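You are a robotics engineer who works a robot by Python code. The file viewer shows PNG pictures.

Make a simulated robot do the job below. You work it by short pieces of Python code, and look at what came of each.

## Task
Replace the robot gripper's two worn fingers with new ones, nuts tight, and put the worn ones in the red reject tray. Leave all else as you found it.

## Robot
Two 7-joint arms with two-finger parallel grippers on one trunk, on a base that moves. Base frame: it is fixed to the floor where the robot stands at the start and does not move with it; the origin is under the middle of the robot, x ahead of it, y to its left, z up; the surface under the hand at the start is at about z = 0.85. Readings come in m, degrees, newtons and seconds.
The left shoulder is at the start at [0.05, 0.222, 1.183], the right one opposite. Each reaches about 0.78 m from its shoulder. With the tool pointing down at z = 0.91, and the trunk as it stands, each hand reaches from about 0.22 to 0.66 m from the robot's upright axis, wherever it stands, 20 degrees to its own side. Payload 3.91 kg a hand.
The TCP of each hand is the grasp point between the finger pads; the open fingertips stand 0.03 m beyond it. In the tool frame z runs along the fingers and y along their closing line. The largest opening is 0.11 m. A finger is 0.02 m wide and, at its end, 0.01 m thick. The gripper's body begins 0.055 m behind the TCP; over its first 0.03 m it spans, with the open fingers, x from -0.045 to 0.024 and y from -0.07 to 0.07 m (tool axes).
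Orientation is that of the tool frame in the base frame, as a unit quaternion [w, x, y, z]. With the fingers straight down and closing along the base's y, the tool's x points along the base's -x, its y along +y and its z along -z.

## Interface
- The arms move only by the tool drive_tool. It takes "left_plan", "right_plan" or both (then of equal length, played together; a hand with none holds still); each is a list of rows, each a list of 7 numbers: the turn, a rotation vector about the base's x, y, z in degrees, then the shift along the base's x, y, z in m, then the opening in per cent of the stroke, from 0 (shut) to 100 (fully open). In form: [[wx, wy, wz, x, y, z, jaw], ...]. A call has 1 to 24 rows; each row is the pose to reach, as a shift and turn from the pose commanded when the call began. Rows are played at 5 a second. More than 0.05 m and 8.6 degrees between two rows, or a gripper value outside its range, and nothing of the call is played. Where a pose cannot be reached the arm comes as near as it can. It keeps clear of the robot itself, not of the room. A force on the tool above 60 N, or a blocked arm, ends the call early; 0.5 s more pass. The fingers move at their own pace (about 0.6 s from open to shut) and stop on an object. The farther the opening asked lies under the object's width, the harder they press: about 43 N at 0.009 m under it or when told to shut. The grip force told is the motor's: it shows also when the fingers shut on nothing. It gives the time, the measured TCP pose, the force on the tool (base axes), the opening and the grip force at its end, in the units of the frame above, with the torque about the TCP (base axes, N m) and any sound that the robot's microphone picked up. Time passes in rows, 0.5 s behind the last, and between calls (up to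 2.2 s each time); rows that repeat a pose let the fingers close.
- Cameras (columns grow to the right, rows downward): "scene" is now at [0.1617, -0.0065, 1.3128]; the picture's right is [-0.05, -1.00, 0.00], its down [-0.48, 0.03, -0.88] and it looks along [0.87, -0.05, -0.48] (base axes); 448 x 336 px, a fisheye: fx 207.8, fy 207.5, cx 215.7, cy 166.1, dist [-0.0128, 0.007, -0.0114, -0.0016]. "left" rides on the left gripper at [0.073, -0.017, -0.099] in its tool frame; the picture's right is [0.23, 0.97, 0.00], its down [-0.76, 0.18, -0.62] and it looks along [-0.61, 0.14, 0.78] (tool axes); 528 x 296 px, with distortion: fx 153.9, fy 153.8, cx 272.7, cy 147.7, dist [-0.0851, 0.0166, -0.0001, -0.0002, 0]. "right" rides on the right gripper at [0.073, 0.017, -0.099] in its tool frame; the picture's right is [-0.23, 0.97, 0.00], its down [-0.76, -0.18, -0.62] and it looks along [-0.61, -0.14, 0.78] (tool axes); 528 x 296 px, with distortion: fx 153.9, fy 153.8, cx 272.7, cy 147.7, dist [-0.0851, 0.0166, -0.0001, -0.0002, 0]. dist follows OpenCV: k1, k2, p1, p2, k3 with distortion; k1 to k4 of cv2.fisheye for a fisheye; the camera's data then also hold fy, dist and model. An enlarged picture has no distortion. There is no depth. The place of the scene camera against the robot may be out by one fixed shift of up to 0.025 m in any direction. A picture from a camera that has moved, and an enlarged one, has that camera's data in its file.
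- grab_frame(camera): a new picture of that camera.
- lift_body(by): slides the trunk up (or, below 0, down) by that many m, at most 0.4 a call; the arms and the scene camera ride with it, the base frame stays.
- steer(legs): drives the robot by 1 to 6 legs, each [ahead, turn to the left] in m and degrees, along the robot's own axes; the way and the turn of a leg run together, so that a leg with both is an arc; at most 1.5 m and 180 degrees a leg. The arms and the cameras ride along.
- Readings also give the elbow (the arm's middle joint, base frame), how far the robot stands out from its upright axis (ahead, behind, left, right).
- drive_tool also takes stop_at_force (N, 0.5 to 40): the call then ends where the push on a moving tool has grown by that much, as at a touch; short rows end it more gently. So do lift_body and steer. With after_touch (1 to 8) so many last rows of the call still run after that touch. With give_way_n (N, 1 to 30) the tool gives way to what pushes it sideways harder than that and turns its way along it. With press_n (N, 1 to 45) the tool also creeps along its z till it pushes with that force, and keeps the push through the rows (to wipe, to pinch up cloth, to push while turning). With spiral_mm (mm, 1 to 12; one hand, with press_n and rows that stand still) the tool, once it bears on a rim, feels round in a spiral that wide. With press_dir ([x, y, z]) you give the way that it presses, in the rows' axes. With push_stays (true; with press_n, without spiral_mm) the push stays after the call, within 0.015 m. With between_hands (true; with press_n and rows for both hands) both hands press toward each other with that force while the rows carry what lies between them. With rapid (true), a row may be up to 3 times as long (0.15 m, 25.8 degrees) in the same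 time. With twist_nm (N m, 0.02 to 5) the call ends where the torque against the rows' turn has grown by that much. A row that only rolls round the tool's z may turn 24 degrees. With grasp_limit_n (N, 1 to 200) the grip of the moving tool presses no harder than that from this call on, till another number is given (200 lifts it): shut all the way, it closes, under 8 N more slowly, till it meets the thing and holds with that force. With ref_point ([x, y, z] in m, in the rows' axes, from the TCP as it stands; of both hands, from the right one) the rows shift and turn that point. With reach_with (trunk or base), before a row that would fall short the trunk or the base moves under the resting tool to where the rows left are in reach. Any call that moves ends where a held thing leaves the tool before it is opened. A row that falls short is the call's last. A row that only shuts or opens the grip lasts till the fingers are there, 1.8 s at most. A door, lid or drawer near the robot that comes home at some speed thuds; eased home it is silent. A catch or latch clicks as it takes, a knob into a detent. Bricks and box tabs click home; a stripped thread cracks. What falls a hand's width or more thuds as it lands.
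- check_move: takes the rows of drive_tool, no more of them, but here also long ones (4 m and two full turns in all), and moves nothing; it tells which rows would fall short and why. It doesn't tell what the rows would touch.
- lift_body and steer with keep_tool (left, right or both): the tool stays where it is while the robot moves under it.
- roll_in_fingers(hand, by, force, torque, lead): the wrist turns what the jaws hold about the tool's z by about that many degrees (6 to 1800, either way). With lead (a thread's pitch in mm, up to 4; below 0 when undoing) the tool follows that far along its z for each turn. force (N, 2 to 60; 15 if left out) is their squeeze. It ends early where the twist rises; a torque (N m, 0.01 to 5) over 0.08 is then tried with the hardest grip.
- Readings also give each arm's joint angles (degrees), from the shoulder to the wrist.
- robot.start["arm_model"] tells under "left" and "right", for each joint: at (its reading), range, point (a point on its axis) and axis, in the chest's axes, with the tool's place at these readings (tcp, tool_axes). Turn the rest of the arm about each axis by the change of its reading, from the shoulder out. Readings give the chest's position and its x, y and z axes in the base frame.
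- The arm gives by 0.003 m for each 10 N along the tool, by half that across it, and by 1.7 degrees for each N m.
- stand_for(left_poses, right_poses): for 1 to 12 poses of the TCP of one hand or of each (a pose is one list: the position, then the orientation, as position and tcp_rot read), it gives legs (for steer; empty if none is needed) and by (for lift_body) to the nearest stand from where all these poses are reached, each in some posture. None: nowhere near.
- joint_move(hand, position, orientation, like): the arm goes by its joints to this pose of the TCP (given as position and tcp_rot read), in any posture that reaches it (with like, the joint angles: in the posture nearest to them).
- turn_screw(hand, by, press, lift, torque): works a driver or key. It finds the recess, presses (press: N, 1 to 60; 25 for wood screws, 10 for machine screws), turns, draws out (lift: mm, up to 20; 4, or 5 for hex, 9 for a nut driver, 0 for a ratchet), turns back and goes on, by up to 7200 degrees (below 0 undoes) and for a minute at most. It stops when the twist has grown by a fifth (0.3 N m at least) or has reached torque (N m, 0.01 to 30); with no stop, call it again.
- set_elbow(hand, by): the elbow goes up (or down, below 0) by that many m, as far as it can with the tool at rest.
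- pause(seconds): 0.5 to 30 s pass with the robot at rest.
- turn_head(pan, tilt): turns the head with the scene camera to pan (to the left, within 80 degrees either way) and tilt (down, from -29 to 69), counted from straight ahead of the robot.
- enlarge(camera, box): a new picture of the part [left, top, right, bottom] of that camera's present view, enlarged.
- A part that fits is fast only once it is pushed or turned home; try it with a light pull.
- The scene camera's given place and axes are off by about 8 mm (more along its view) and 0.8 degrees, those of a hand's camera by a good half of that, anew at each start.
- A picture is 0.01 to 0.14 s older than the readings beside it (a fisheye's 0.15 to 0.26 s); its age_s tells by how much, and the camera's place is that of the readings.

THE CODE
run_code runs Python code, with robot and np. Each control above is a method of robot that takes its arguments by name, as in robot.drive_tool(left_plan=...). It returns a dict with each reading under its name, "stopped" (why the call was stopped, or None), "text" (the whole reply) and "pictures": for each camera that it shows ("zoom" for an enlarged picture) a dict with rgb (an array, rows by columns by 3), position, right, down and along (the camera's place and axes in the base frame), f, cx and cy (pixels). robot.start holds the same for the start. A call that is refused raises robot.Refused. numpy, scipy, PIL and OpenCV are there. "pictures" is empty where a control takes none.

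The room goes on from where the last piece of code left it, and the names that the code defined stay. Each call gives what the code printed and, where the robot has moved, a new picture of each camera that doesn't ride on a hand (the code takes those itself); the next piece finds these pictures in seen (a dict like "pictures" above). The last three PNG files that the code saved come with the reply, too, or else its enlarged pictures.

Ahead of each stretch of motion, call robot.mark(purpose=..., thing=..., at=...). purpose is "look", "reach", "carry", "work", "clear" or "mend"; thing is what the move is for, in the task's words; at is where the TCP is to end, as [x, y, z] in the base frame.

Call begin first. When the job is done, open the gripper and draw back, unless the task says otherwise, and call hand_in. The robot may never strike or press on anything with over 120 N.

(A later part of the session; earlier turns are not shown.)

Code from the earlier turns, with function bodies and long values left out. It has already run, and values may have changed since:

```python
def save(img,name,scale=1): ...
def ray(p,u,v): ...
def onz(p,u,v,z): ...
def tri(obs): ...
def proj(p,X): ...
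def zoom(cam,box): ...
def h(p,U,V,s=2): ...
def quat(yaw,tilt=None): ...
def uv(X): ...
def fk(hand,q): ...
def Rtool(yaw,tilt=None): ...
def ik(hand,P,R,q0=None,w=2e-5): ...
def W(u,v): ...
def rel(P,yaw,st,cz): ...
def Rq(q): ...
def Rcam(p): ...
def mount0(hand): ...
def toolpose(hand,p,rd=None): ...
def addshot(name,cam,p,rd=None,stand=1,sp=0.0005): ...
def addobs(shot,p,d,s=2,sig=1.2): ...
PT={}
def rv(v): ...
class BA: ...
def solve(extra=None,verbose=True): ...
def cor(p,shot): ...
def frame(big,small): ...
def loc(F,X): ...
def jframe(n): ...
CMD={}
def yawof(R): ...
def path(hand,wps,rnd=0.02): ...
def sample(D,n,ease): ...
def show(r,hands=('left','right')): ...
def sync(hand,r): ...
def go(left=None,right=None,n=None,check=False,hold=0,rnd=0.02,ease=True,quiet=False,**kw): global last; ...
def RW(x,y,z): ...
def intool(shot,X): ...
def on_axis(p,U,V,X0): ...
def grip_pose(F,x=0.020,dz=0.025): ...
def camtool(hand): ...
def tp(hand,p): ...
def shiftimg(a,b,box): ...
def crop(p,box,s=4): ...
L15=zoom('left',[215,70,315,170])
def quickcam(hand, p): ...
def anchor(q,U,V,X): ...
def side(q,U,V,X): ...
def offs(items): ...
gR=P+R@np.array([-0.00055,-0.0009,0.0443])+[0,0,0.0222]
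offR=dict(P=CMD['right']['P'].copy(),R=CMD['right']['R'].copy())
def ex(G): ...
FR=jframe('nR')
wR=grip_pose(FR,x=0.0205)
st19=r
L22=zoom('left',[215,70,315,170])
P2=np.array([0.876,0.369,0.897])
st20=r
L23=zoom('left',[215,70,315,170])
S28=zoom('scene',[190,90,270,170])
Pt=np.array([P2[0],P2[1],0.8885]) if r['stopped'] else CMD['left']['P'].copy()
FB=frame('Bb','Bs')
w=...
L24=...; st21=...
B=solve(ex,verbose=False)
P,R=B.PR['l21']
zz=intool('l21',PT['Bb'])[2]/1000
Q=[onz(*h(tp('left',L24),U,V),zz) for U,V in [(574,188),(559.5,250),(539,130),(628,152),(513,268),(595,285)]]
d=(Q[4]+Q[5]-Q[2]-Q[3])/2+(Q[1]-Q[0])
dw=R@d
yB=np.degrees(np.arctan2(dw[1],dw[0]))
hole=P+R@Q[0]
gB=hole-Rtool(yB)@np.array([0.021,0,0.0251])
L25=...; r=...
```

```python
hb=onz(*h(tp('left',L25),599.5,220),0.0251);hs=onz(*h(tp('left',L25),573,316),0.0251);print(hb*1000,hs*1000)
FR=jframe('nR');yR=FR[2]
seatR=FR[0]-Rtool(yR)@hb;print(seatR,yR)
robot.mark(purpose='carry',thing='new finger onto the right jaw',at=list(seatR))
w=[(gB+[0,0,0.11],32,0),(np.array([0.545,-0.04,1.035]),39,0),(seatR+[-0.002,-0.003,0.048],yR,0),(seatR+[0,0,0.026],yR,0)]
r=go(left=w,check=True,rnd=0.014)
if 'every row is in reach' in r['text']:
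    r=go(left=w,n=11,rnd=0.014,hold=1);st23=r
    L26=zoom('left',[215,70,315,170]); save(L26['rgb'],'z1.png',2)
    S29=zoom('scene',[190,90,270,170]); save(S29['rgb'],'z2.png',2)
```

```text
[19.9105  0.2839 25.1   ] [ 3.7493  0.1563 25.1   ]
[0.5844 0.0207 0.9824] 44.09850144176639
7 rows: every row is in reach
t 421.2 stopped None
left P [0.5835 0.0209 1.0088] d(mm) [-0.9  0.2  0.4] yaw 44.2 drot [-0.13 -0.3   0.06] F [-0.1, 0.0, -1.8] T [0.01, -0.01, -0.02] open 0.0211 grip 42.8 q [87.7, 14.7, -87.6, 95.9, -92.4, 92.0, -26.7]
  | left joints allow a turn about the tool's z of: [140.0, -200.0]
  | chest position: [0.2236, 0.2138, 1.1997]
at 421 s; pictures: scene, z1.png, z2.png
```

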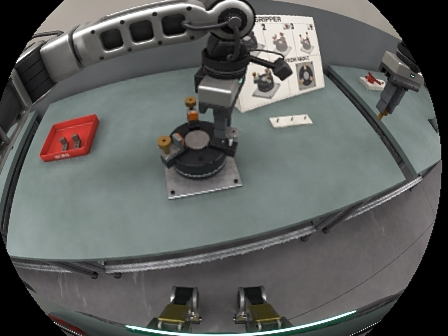

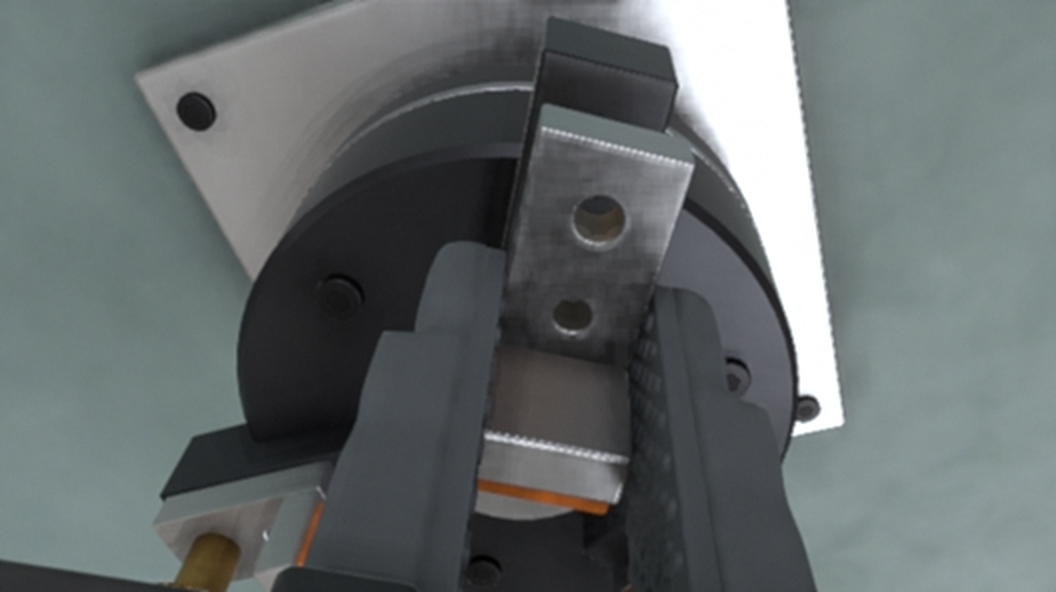

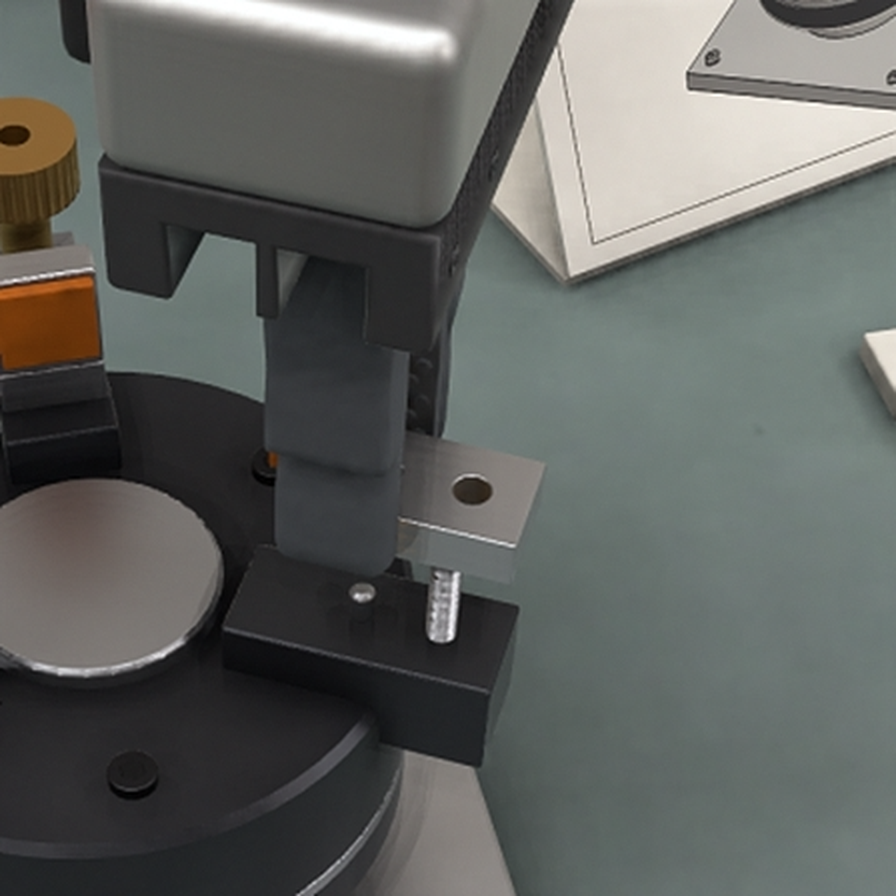

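```python
addshot('l19','left',L22,st19,sp=0.0008);addshot('l20','left',L23,st20,sp=0.0008);addshot('l23','left',L26,st23,sp=0.0008)
addobs('l19',L22,dict(b3=(156,136),t3=(308,354),sR=(600,239),dR=(574,306)))
addobs('l20',L23,dict(b3=(197,97),t3=(343,278),t2=(485,558),t1=(734,361),b1=(809,398)))
addobs('l23',L26,dict(b3=(196,112),t3=(338,297),t2=(483,573),t1=(731,379),b1=(807,409)))
B=solve(ex,verbose=False);FR=jframe('nR')
for sn,pic,uv_ in (('l19',L22,[(600,211),(574,306)]),('l20',L23,[(600,210.5),(574,307)]),('l23',L26,[(599.5,220),(573,316)])):
    P,R=B.PR[sn];print(sn,P,yawof(R),R[:,2],[loc(FR,P+R@onz(*h(tp('left',pic),*q),0.0251)) for q in uv_])
g=robot.grab_frame(camera='scene');print(g['text'],g.get('t'))
S30=zoom('scene',[190,90,270,170]); save(S30['rgb'],'z2.png',2)
L27=zoom('left',[215,70,315,170]);print(shiftimg(L26,L27,(150,60,400,330)),shiftimg(S29,S30,(420,440,560,560)),S30['age_s'],L27['age_s'])
```

```text
l19 [0.5851 0.0225 0.9815] 44.32949282516217 [ 0.0024 -0.0046 -1.    ] [array([ 0.654 ,  0.2971, -0.8243]), array([16.3981,  0.243 , -0.8474])]
l20 [0.5858 0.0228 1.01  ] 44.343413329268174 [ 0.0038 -0.0037 -1.    ] [array([ 1.3526,  0.0247, 27.6722]), array([17.3376,  0.0334, 27.6746])]
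l23 [0.5831 0.0204 1.0077] 44.16109289120965 [ 0.0069 -0.002  -1.    ] [array([-0.8308,  0.5221, 25.3101]), array([15.3197,  0.4064, 25.3687])]
taken None
[ 0.0059 -0.0072] [ 0.0024 -0.0131] 0.23 0.019
at 421 s; pictures: z2.png
```

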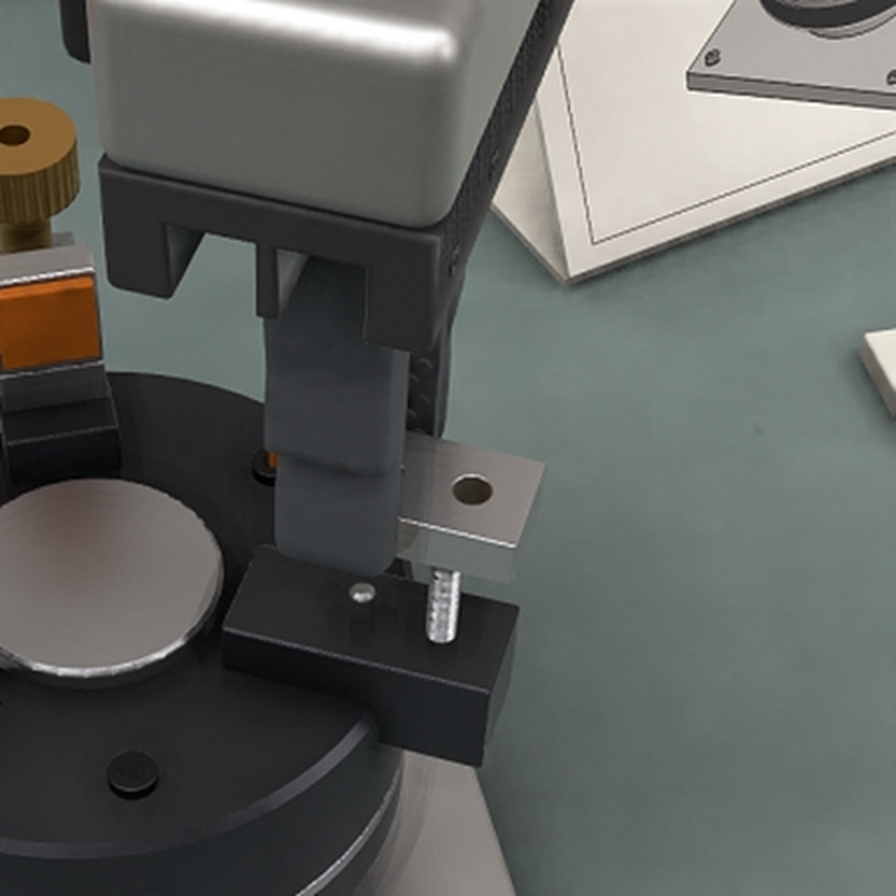

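```python
r=robot.pause(seconds=0.5);show(r,['left'])
S30=zoom('scene',[190,90,270,170]); save(S30['rgb'],'z2.png',2)
L27=zoom('left',[215,70,315,170]);print(shiftimg(L26,L27,(150,60,400,330)),shiftimg(S29,S30,(420,440,560,560)),shiftimg(S29,S30,(60,600,540,820)))
```

```text
t 421.7 stopped None
left P [0.5834 0.0207 1.0091] d(mm) [-1.   0.   0.7] yaw 44.2 drot [-0.15 -0.55  0.1 ] F [0.7, 0.1, -0.2] T [0.01, 0.05, 0.01] open 0.0211 grip 42.7 q [87.7, 14.7, -87.6, 95.9, -92.4, 92.1, -26.7]
  | chest position: [0.2235, 0.2137, 1.1997]
[0.8883 0.3504] [-9.3396 12.1465] [ 0.6877 -0.0519]
at 422 s; pictures: scene, z2.png
```

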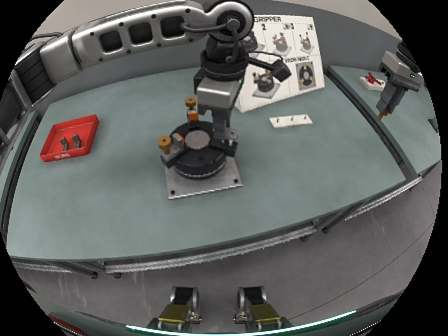

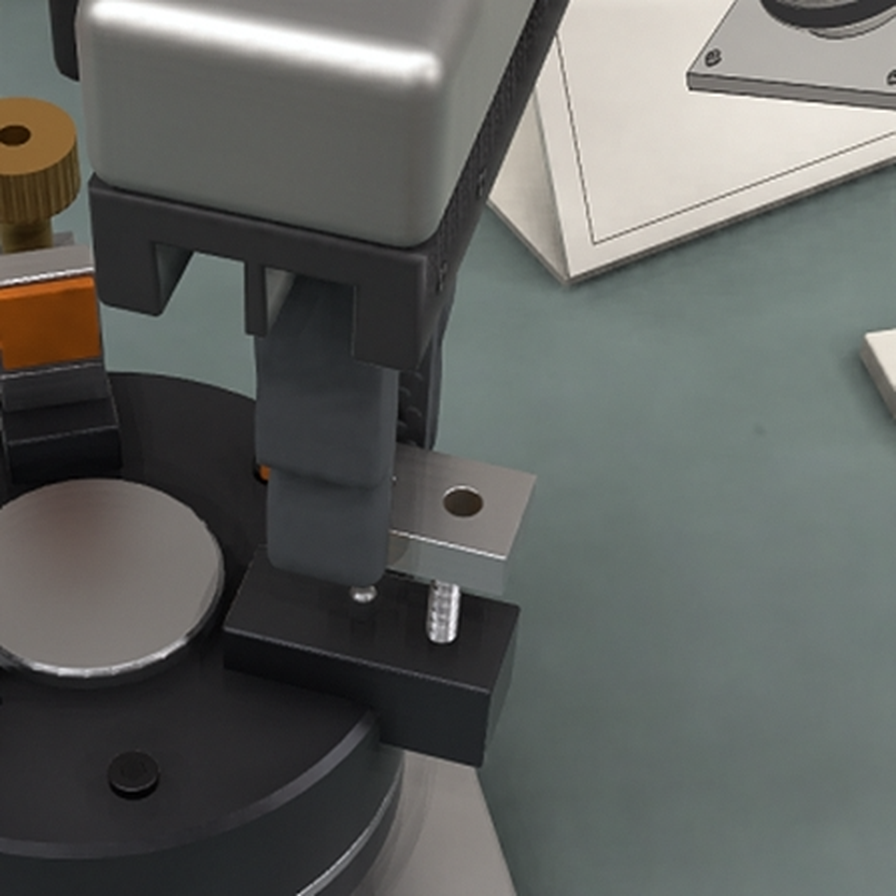

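```python
c0=CMD['left']['P'].copy();dl=FR[1]@np.array([0.0014,-0.0003,0])
robot.mark(purpose='work',thing='seat the new finger on stud and dowel',at=list(c0+dl+[0,0,-0.026]))
zs=(-0.002,-0.005,-0.009,-0.013,-0.017,-0.020,-0.023,-0.0255,-0.0278)
rows=[[0,0.2,0,dl[0],dl[1],z,0] for z in zs]
r=robot.drive_tool(left_plan=rows,stop_at_force=8);last=r;st24=r
CMD['left']['P']=c0+dl+[0,0,zs[-1]];CMD['left']['R']=rv(np.radians([0,0.2,0]))@CMD['left']['R'];show(r,['left'])
L28=zoom('left',[215,70,315,170]); save(L28['rgb'],'z1.png',2)
S31=zoom('scene',[190,90,270,170]); save(S31['rgb'],'z2.png',2)
```

```text
t 424.0 stopped stopped in row 9 (left hand): the force on the tool changed by as much as was asked; the commanded pose now lies on the row's line, as far along as the tool got
left P [0.5834 0.0199 0.9881] d(mm) [-2.2 -1.5  7.5] yaw 44.3 drot [-0.23  0.08  0.21] F [-2.5, 1.0, 0.5] T [0.07, 0.06, -0.03] open 0.0211 grip 42.8 q [85.6, 15.0, -88.9, 95.3, -94.0, 90.0, -27.5]
  | left joints allow a turn about the tool's z of: [140.0, -200.0]
  | chest position: [0.2232, 0.2139, 1.1997]
  | stopped in row 9 (left hand): the force on the tool changed by as much as was asked; the commanded pose now lies on the row's line, as far along as the tool got
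at 424 s; pictures: scene, z1.png, z2.png
```

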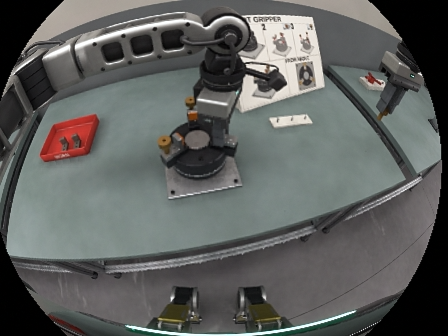

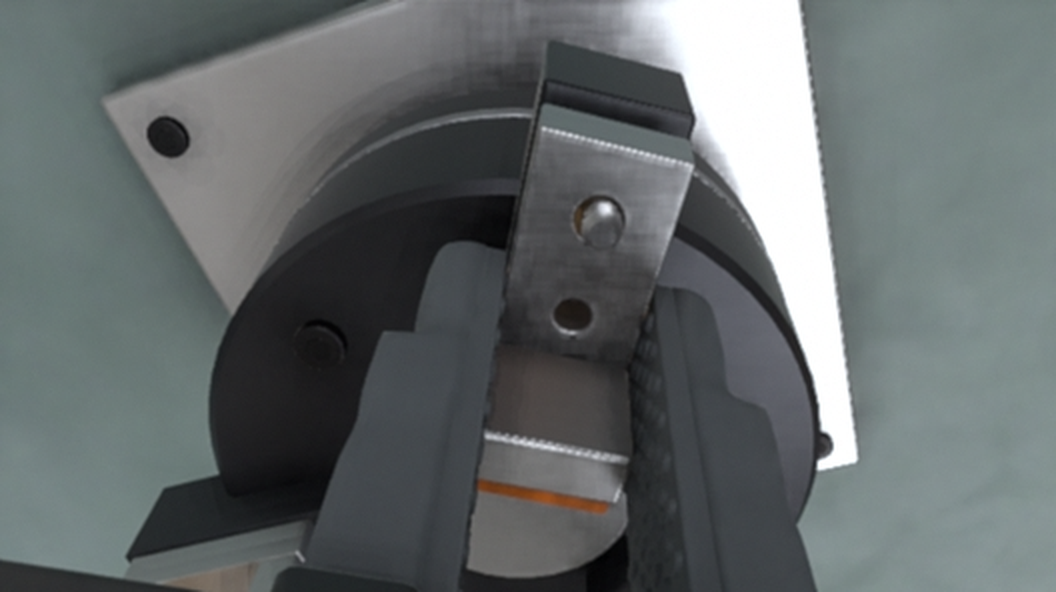

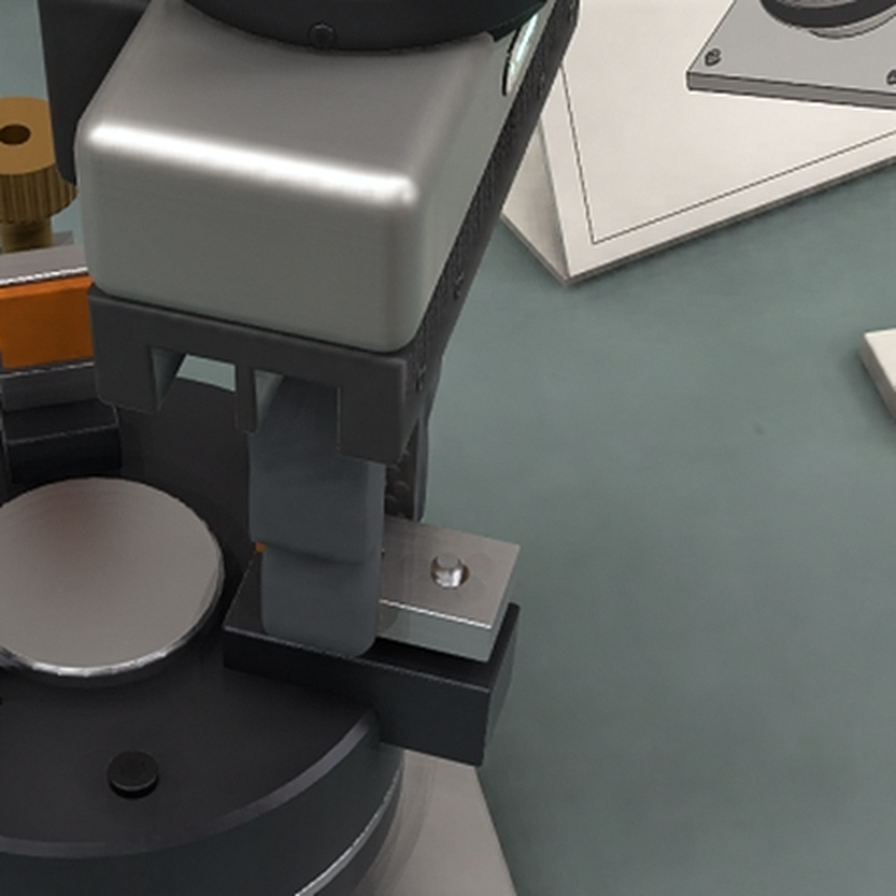

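```python
addshot('l24','left',L28,st24,sp=0.0008)
addobs('l24',L28,dict(b3=(168,137),t3=(321,346),sR=(604,232)))
B=solve(ex,verbose=False);FR=jframe('nR')
for sn,pic,uv_ in (('l19',L22,[(600,211),(574,306)]),('l24',L28,[(599.5,220),(573,316)])):
    P,R=B.PR[sn];print(sn,P,yawof(R),R[:,2],[loc(FR,P+R@onz(*h(tp('left',pic),*q),0.0251)) for q in uv_])
print(FR[1].T@np.array(st24['left_ft_force']),FR[1].T@np.array(st24['left_ft_torque']))
save(np.hstack([crop(S,(500,100,720,380),6) for S in (L22,L28,L15)]),'z1.png')
```

```text
l19 [0.5851 0.0225 0.9815] 44.32999262518922 [ 0.0024 -0.0046 -1.    ] [array([ 0.6678,  0.3068, -0.8519]), array([16.4124,  0.2586, -0.8752])]
l24 [0.5848 0.0205 0.9878] 44.29478701842056 [-0.0038 -0.0038 -1.    ] [array([ 0.269 , -0.5239,  5.5761]), array([16.4201, -0.596 ,  5.4889])]
[-1.1011  2.4572  0.5   ] [ 0.092  -0.0056 -0.03  ]
at 424 s; pictures: z1.png
```

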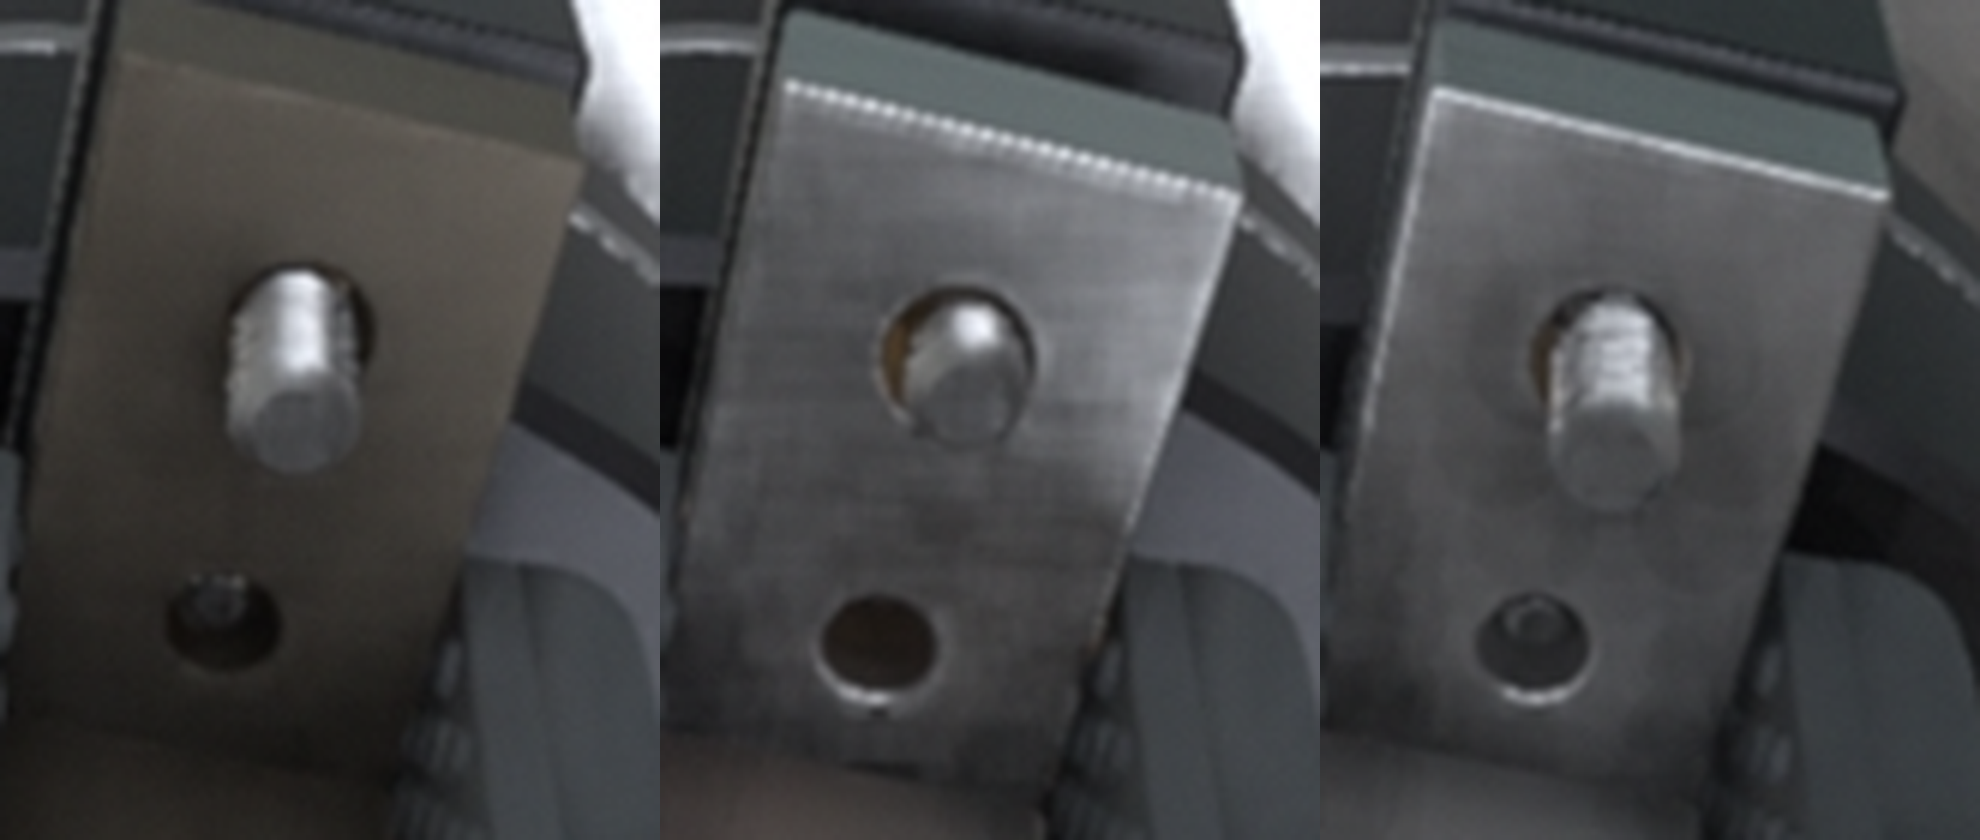

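```python
P,R=B.PR['l24'];dl=FR[1]@np.array([-0.0001,0.0009,0])
zs=(0.0,-0.0015,-0.0035,-0.0055,-0.007,-0.0082)
rows=[[0,0,0,dl[0],dl[1],z,0] for z in zs]
r=robot.drive_tool(left_plan=rows,stop_at_force=10);last=r;st25=r
CMD['left']['P']=P+FR[1]@np.array([0.0001,-0.0003,0])+dl+[0,0,zs[-1]];CMD['left']['R']=R.copy();show(r,['left'])
L29=zoom('left',[215,70,315,170]); save(L29['rgb'],'z1.png',2)
S32=zoom('scene',[190,90,270,170]); save(S32['rgb'],'z2.png',2)
```

```text
t 425.7 stopped stopped in row 6 (left hand): the force on the tool changed by as much as was asked; the commanded pose now lies on the row's line, as far along as the tool got
left P [0.5842 0.0207 0.9861] d(mm) [-0.1 -0.2  6.5] yaw 44.4 drot [ 0.07 -0.15  0.12] F [1.5, 2.0, -0.3] T [0.11, -0.07, 0.02] open 0.0211 grip 42.2 q [85.5, 14.9, -89.1, 95.4, -94.3, 90.0, -27.2]
  | left joints allow a turn about the tool's z of: [140.0, -200.0]
  | chest position: [0.2237, 0.2139, 1.1997]
  | stopped in row 6 (left hand): the force on the tool changed by as much as was asked; the commanded pose now lies on the row's line, as far along as the tool got
at 426 s; pictures: scene, z1.png, z2.png
```

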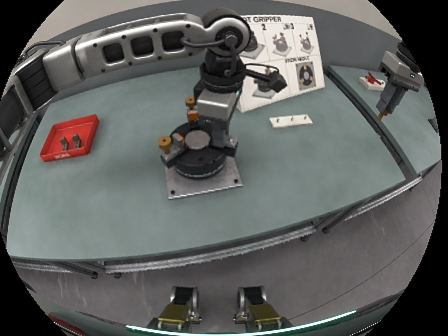

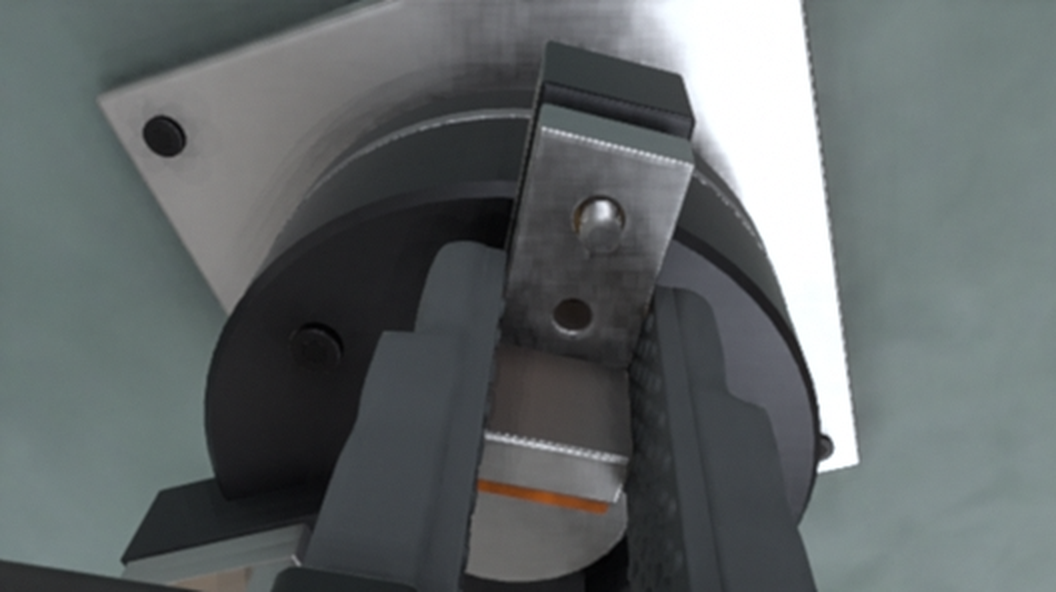

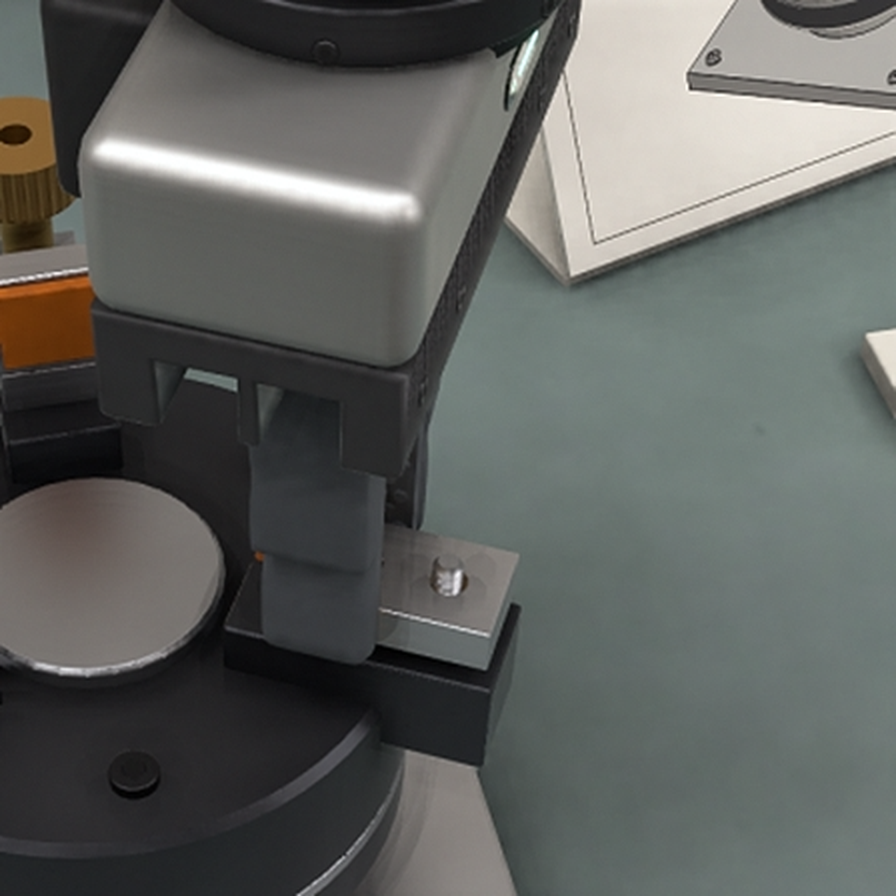

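```python
dl=FR[1]@np.array([0.0003,0.0001,0])
rows=[[0,0,0,dl[0],dl[1],0,0]]*8
r=robot.drive_tool(left_plan=rows,press_n=12,give_way_n=2);last=r;st26=r;show(r,['left'])
L30=zoom('left',[215,70,315,170]); save(L30['rgb'],'z1.png',2)
S33=zoom('scene',[190,90,270,170]); save(S33['rgb'],'z2.png',2)
```

```text
t 427.5 stopped None
left P [0.5833 0.0212 0.9806] d(mm) [-1.   0.3  1. ] yaw 44.3 drot [-0.14 -0.24  0.01] F [0.2, 2.5, 10.6] T [0.16, 0.02, -0.03] open 0.0211 grip 42.7 q [85.0, 15.0, -89.4, 95.4, -94.9, 89.5, -27.3]
  | left joints allow a turn about the tool's z of: [140.0, -200.0]
  | chest position: [0.2216, 0.215, 1.1993]
at 428 s; pictures: scene, z1.png, z2.png
```

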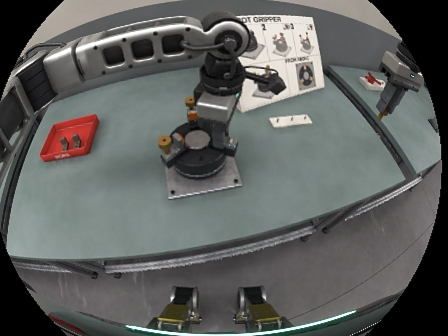

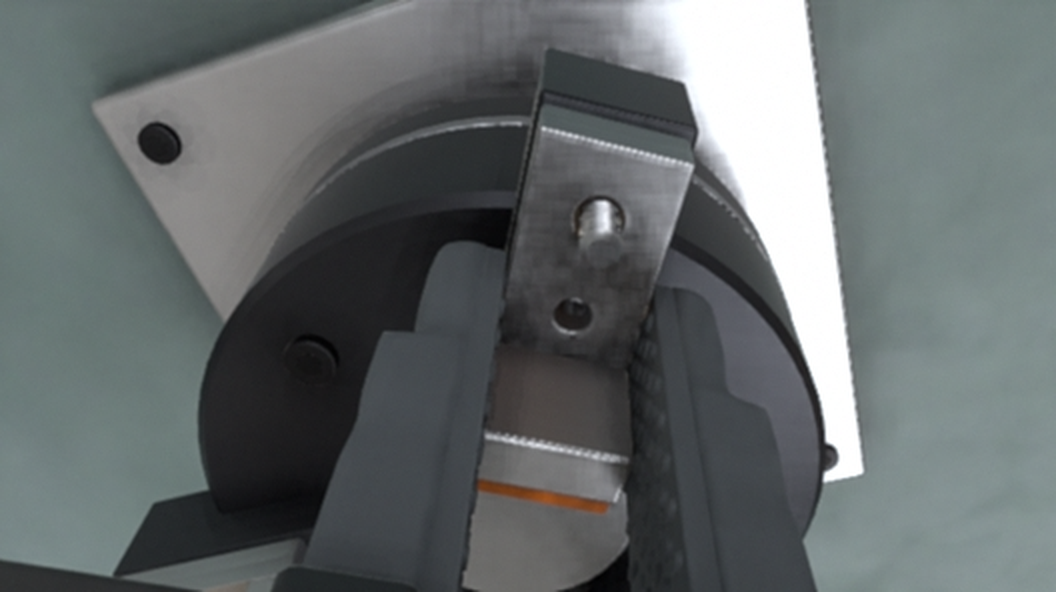

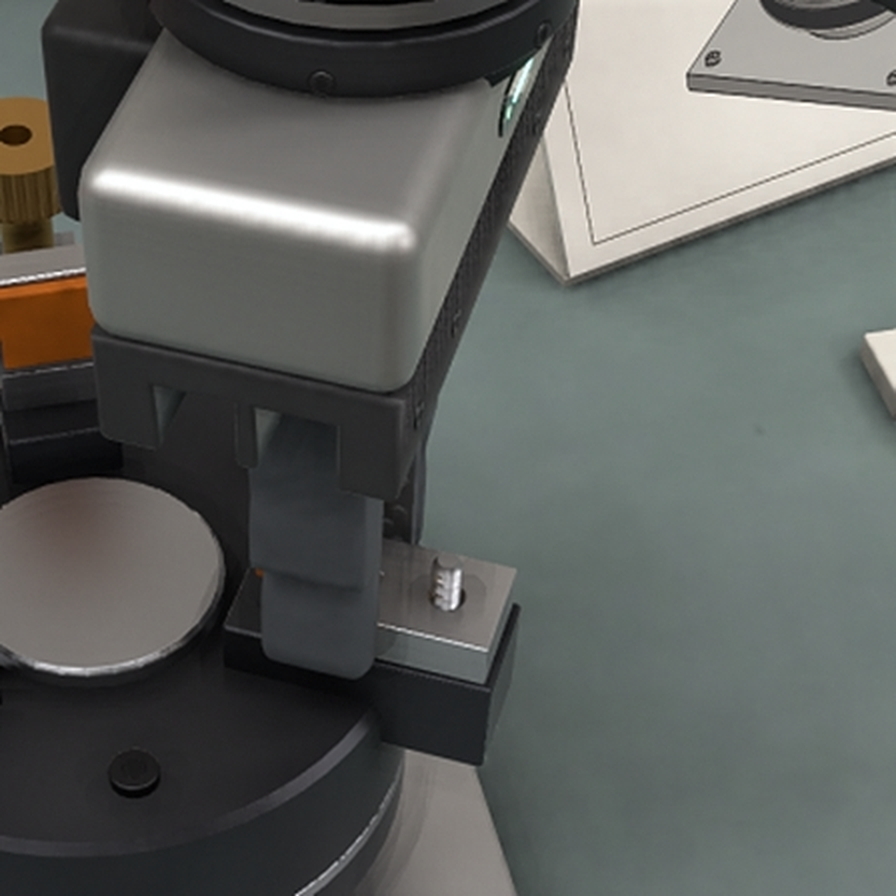

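```python
CMD['left']['P'],CMD['left']['R']=toolpose('left',L30,st26);CMD['left']['P']=CMD['left']['P']-[0,0,0.003]
c=CMD['left']['P'].copy();Lw2=np.array([0.67,0.29,1.11])
lw=[(wR+[0.02,0.07,0.105],25,0.045),(Lw2,-42,0.06)]
preN=offR['P']+[0,0,0.009]
rw=[(np.array([0.48,-0.19,1.09]),-8,0),(offR['P']+[-0.004,-0.008,0.05],18.3,0),(preN,offR['R'],0)]
robot.mark(purpose='clear',thing='new finger on the right jaw',at=list(Lw2))
r=go(left=[(c+[0,0,0.002],None,0.042)],n=1,quiet=True)
r=go(left=[(c+[0,0,0.06],None,0.045)],n=2,quiet=True)
r=go(left=lw,right=rw,check=True,rnd=0.014)
if 'every row is in reach' in r['text']:
    robot.mark(purpose='carry',thing='nut back onto the right stud',at=list(offR['P']))
    r=go(left=lw,right=rw,n=15,rnd=0.014,hold=3)
    st27=r
    R21=zoom('right',[225,95,325,195]); save(R21['rgb'],'z1.png',2)
    S34=zoom('scene',[190,90,270,170]); save(S34['rgb'],'z2.png',2)
    ql=quickcam('left',robot.grab_frame(camera='left')['pictures']['left']);u,v=proj(ql,PT['sR']+[0,0,0.01]);print(u,v)
    L31=zoom('left',[u-40,v-25,u+40,v+25]); save(L31['rgb'],'z3.png',2)
```

```text
12 rows: every row is in reach
t 433.2 stopped None
left P [0.6707 0.291  1.108 ] d(mm) [ 0.7  1.  -2. ] yaw -42.1 drot [ 0.04  0.11 -0.09] F [0.0, 0.1, -0.4] T [-0.03, -0.02, -0.03] open 0.0596 grip 0.1 q [89.7, 66.9, -69.1, 119.8, -79.4, 107.8, -139.4]
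right P [0.569  0.0061 1.0315] d(mm) [ 0.  -1.6 -0.5] yaw 18.4 drot [0.02 0.15 0.11] F [0.5, 0.4, -0.9] T [-0.02, -0.01, 0.03] open 0.0236 grip 25.0 q [88.5, 19.3, -84.1, 100.6, -91.0, 95.4, -145.3]
  | left joints allow a turn about the tool's z of: [30.0, -310.0]
  | right joints allow a turn about the tool's z of: [320.0, -20.0]
  | chest position: [0.2237, 0.2139, 1.1999]
107.56312289885753 120.02975150534814
at 433 s; pictures: scene, z1.png, z2.png, z3.png
```

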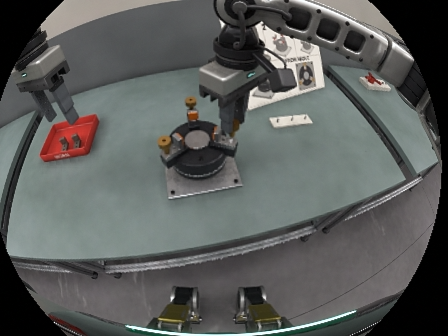

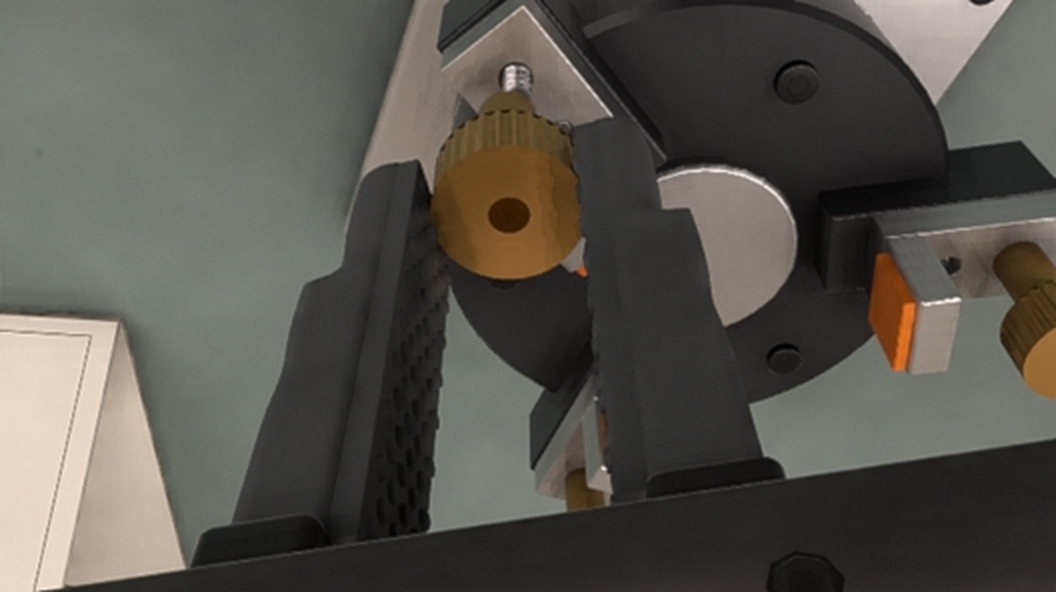

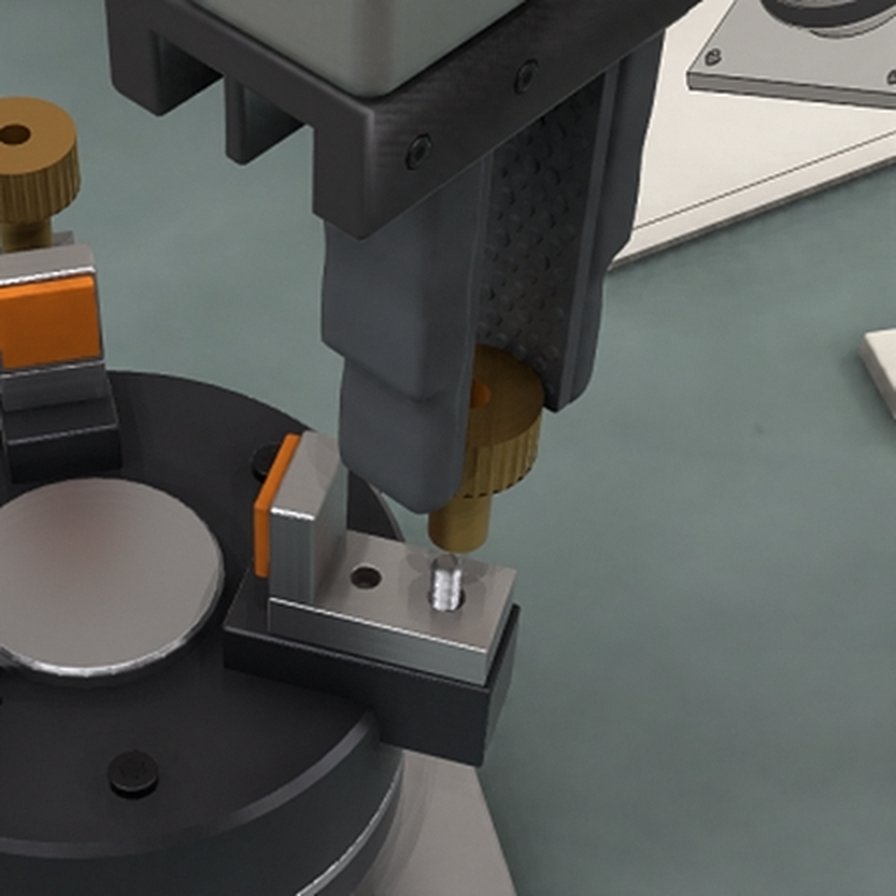

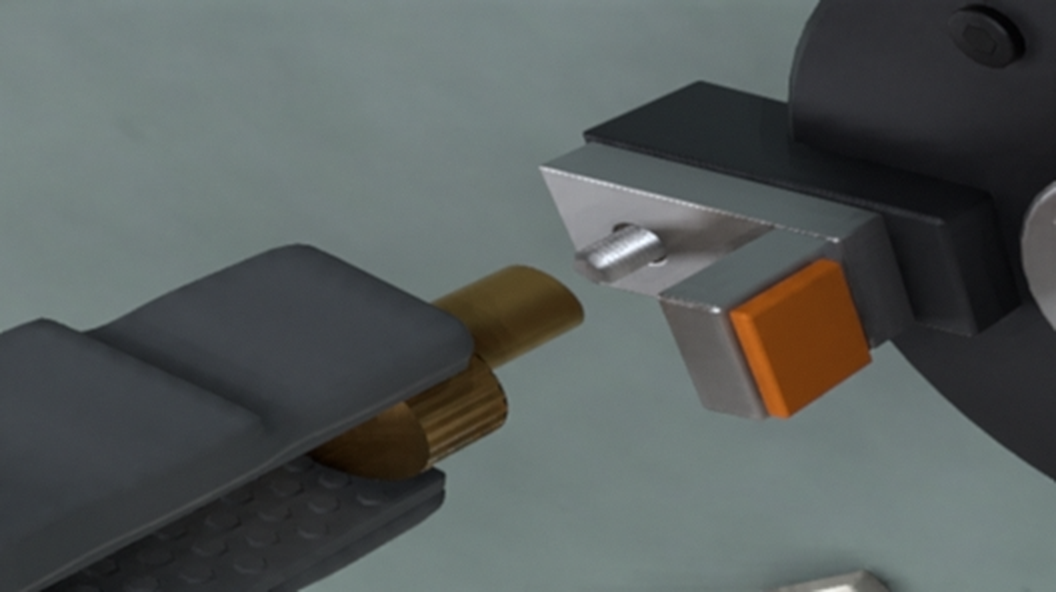

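```python
sR=PT['sR']
ql=anchor(quickcam('left',L31),588,270,sR);qs=anchor(quickcam('scene',S34),448,561,sR);qr=anchor(quickcam('right',R21),517,77,FR[0])
o=offs([side(ql,510,312.5,sR),side(qs,458.5,525,sR),side(qr,508.5,104,sR)]);print(o*1000)
if np.linalg.norm(o)<0.003:
    dl=-o
    zs=(-0.001,-0.003,-0.005,-0.007,-0.009,-0.011,-0.0125,-0.014,-0.015,-0.016,-0.017)
    rows=[[0,0,0,dl[0],dl[1],z,0] for z in zs]
    r=robot.drive_tool(right_plan=rows,stop_at_force=4);last=r;st28=r
    CMD['right']['P']=CMD['right']['P']+[dl[0],dl[1],zs[-1]];show(r,['right'])
    R22=zoom('right',[225,95,325,195]); save(R22['rgb'],'z1.png',2)
    S35=zoom('scene',[190,90,270,170]); save(S35['rgb'],'z2.png',2)
    L32=zoom('left',[u-40,v-25,u+40,v+25]); save(L32['rgb'],'z3.png',2)
```

```text
sides [ 0.2361 -1.3198 -1.6323] res [ 0.0005 -0.0007  0.0007]
[ 0.045  -1.6324]
t 435.9 stopped stopped in row 11 (right hand): the force on the tool changed by as much as was asked; the commanded pose now lies on the row's line, as far along as the tool got
right P [0.569  0.0073 1.0186] d(mm) [ 0.1 -2.   3.6] yaw 18.4 drot [0.02 0.15 0.11] F [0.1, -1.0, 1.0] T [-0.01, 0.06, 0.0] open 0.0236 grip 24.8 q [87.2, 19.1, -85.1, 100.6, -92.5, 94.3, -145.2]
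  | right joints allow a turn about the tool's z of: [320.0, -20.0]
  | chest position: [0.2237, 0.2139, 1.1998]
  | stopped in row 11 (right hand): the force on the tool changed by as much as was asked; the commanded pose now lies on the row's line, as far along as the tool got
at 436 s; pictures: scene, z1.png, z2.png, z3.png
```

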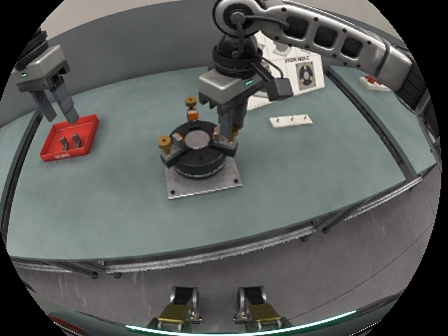

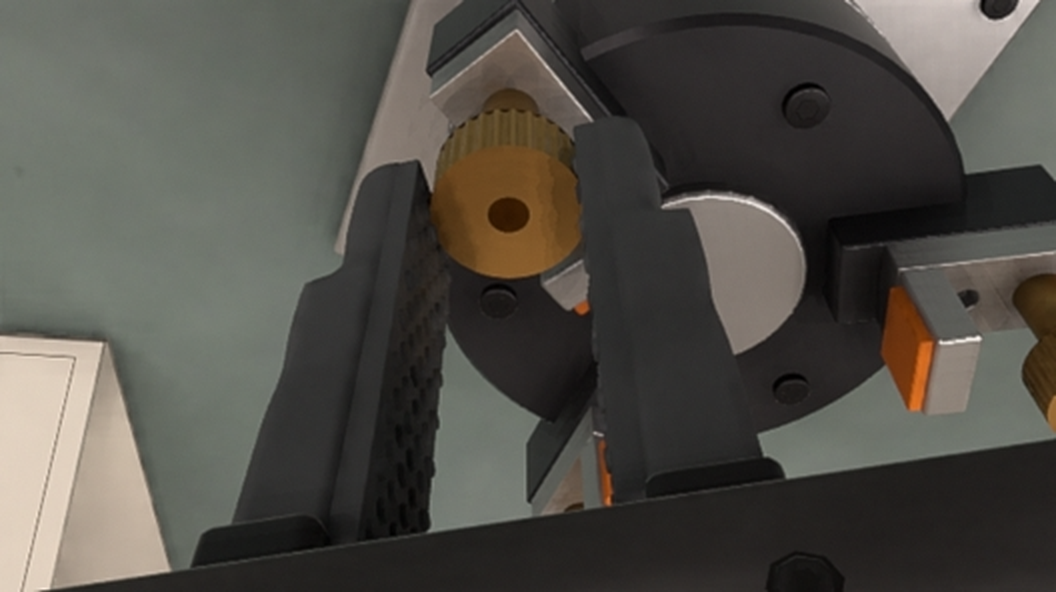

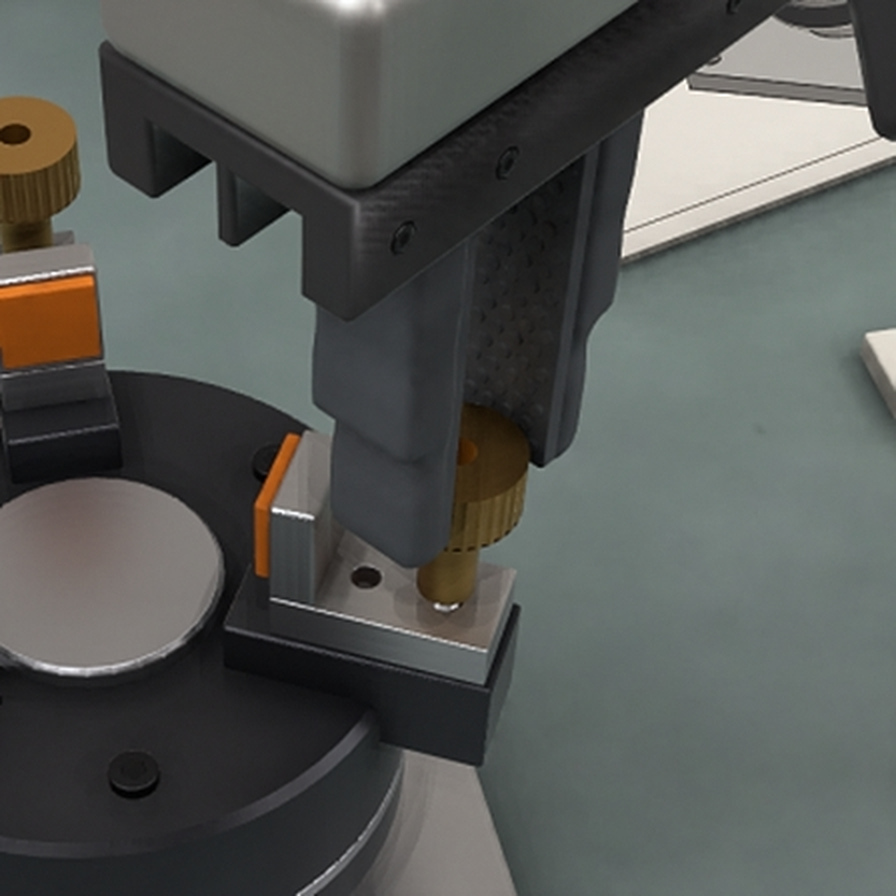

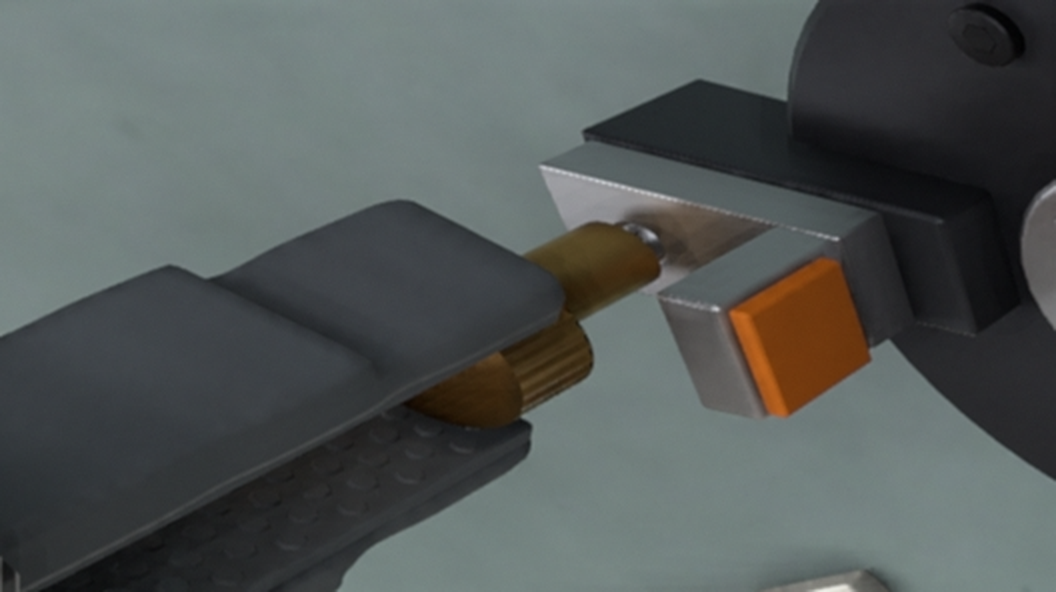

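```python
robot.mark(purpose='work',thing='tighten the nut of the right finger',at=list(gR))
r=robot.roll_in_fingers(hand='right',by=1800,force=25,torque=0.5,lead=0.9); last=r; show(r,['right'])
R23=zoom('right',[225,95,325,195]); save(R23['rgb'],'z1.png',2)
S36=zoom('scene',[190,90,270,170]); save(S36['rgb'],'z2.png',2)
L33=zoom('left',[u-40,v-25,u+40,v+25]); save(L33['rgb'],'z3.png',2)
```

```text
t 494.4 stopped None
right P [0.5701 0.0073 1.0151] d(mm) [ 1.2 -2.   0.1] yaw 77.9 drot [-0.59  0.9  59.6 ] F [-0.7, -0.1, -0.2] T [0.02, 0.0, -0.01] open 0.0377 grip 0.0 q [79.8, 17.8, -77.2, 100.2, -98.4, 101.5, 154.4]
  | chest position: [0.2237, 0.2139, 1.1999]
  | fingers rolled: 1200.0
  | strokes: 7
at 494 s; pictures: scene, z1.png, z2.png, z3.png
```

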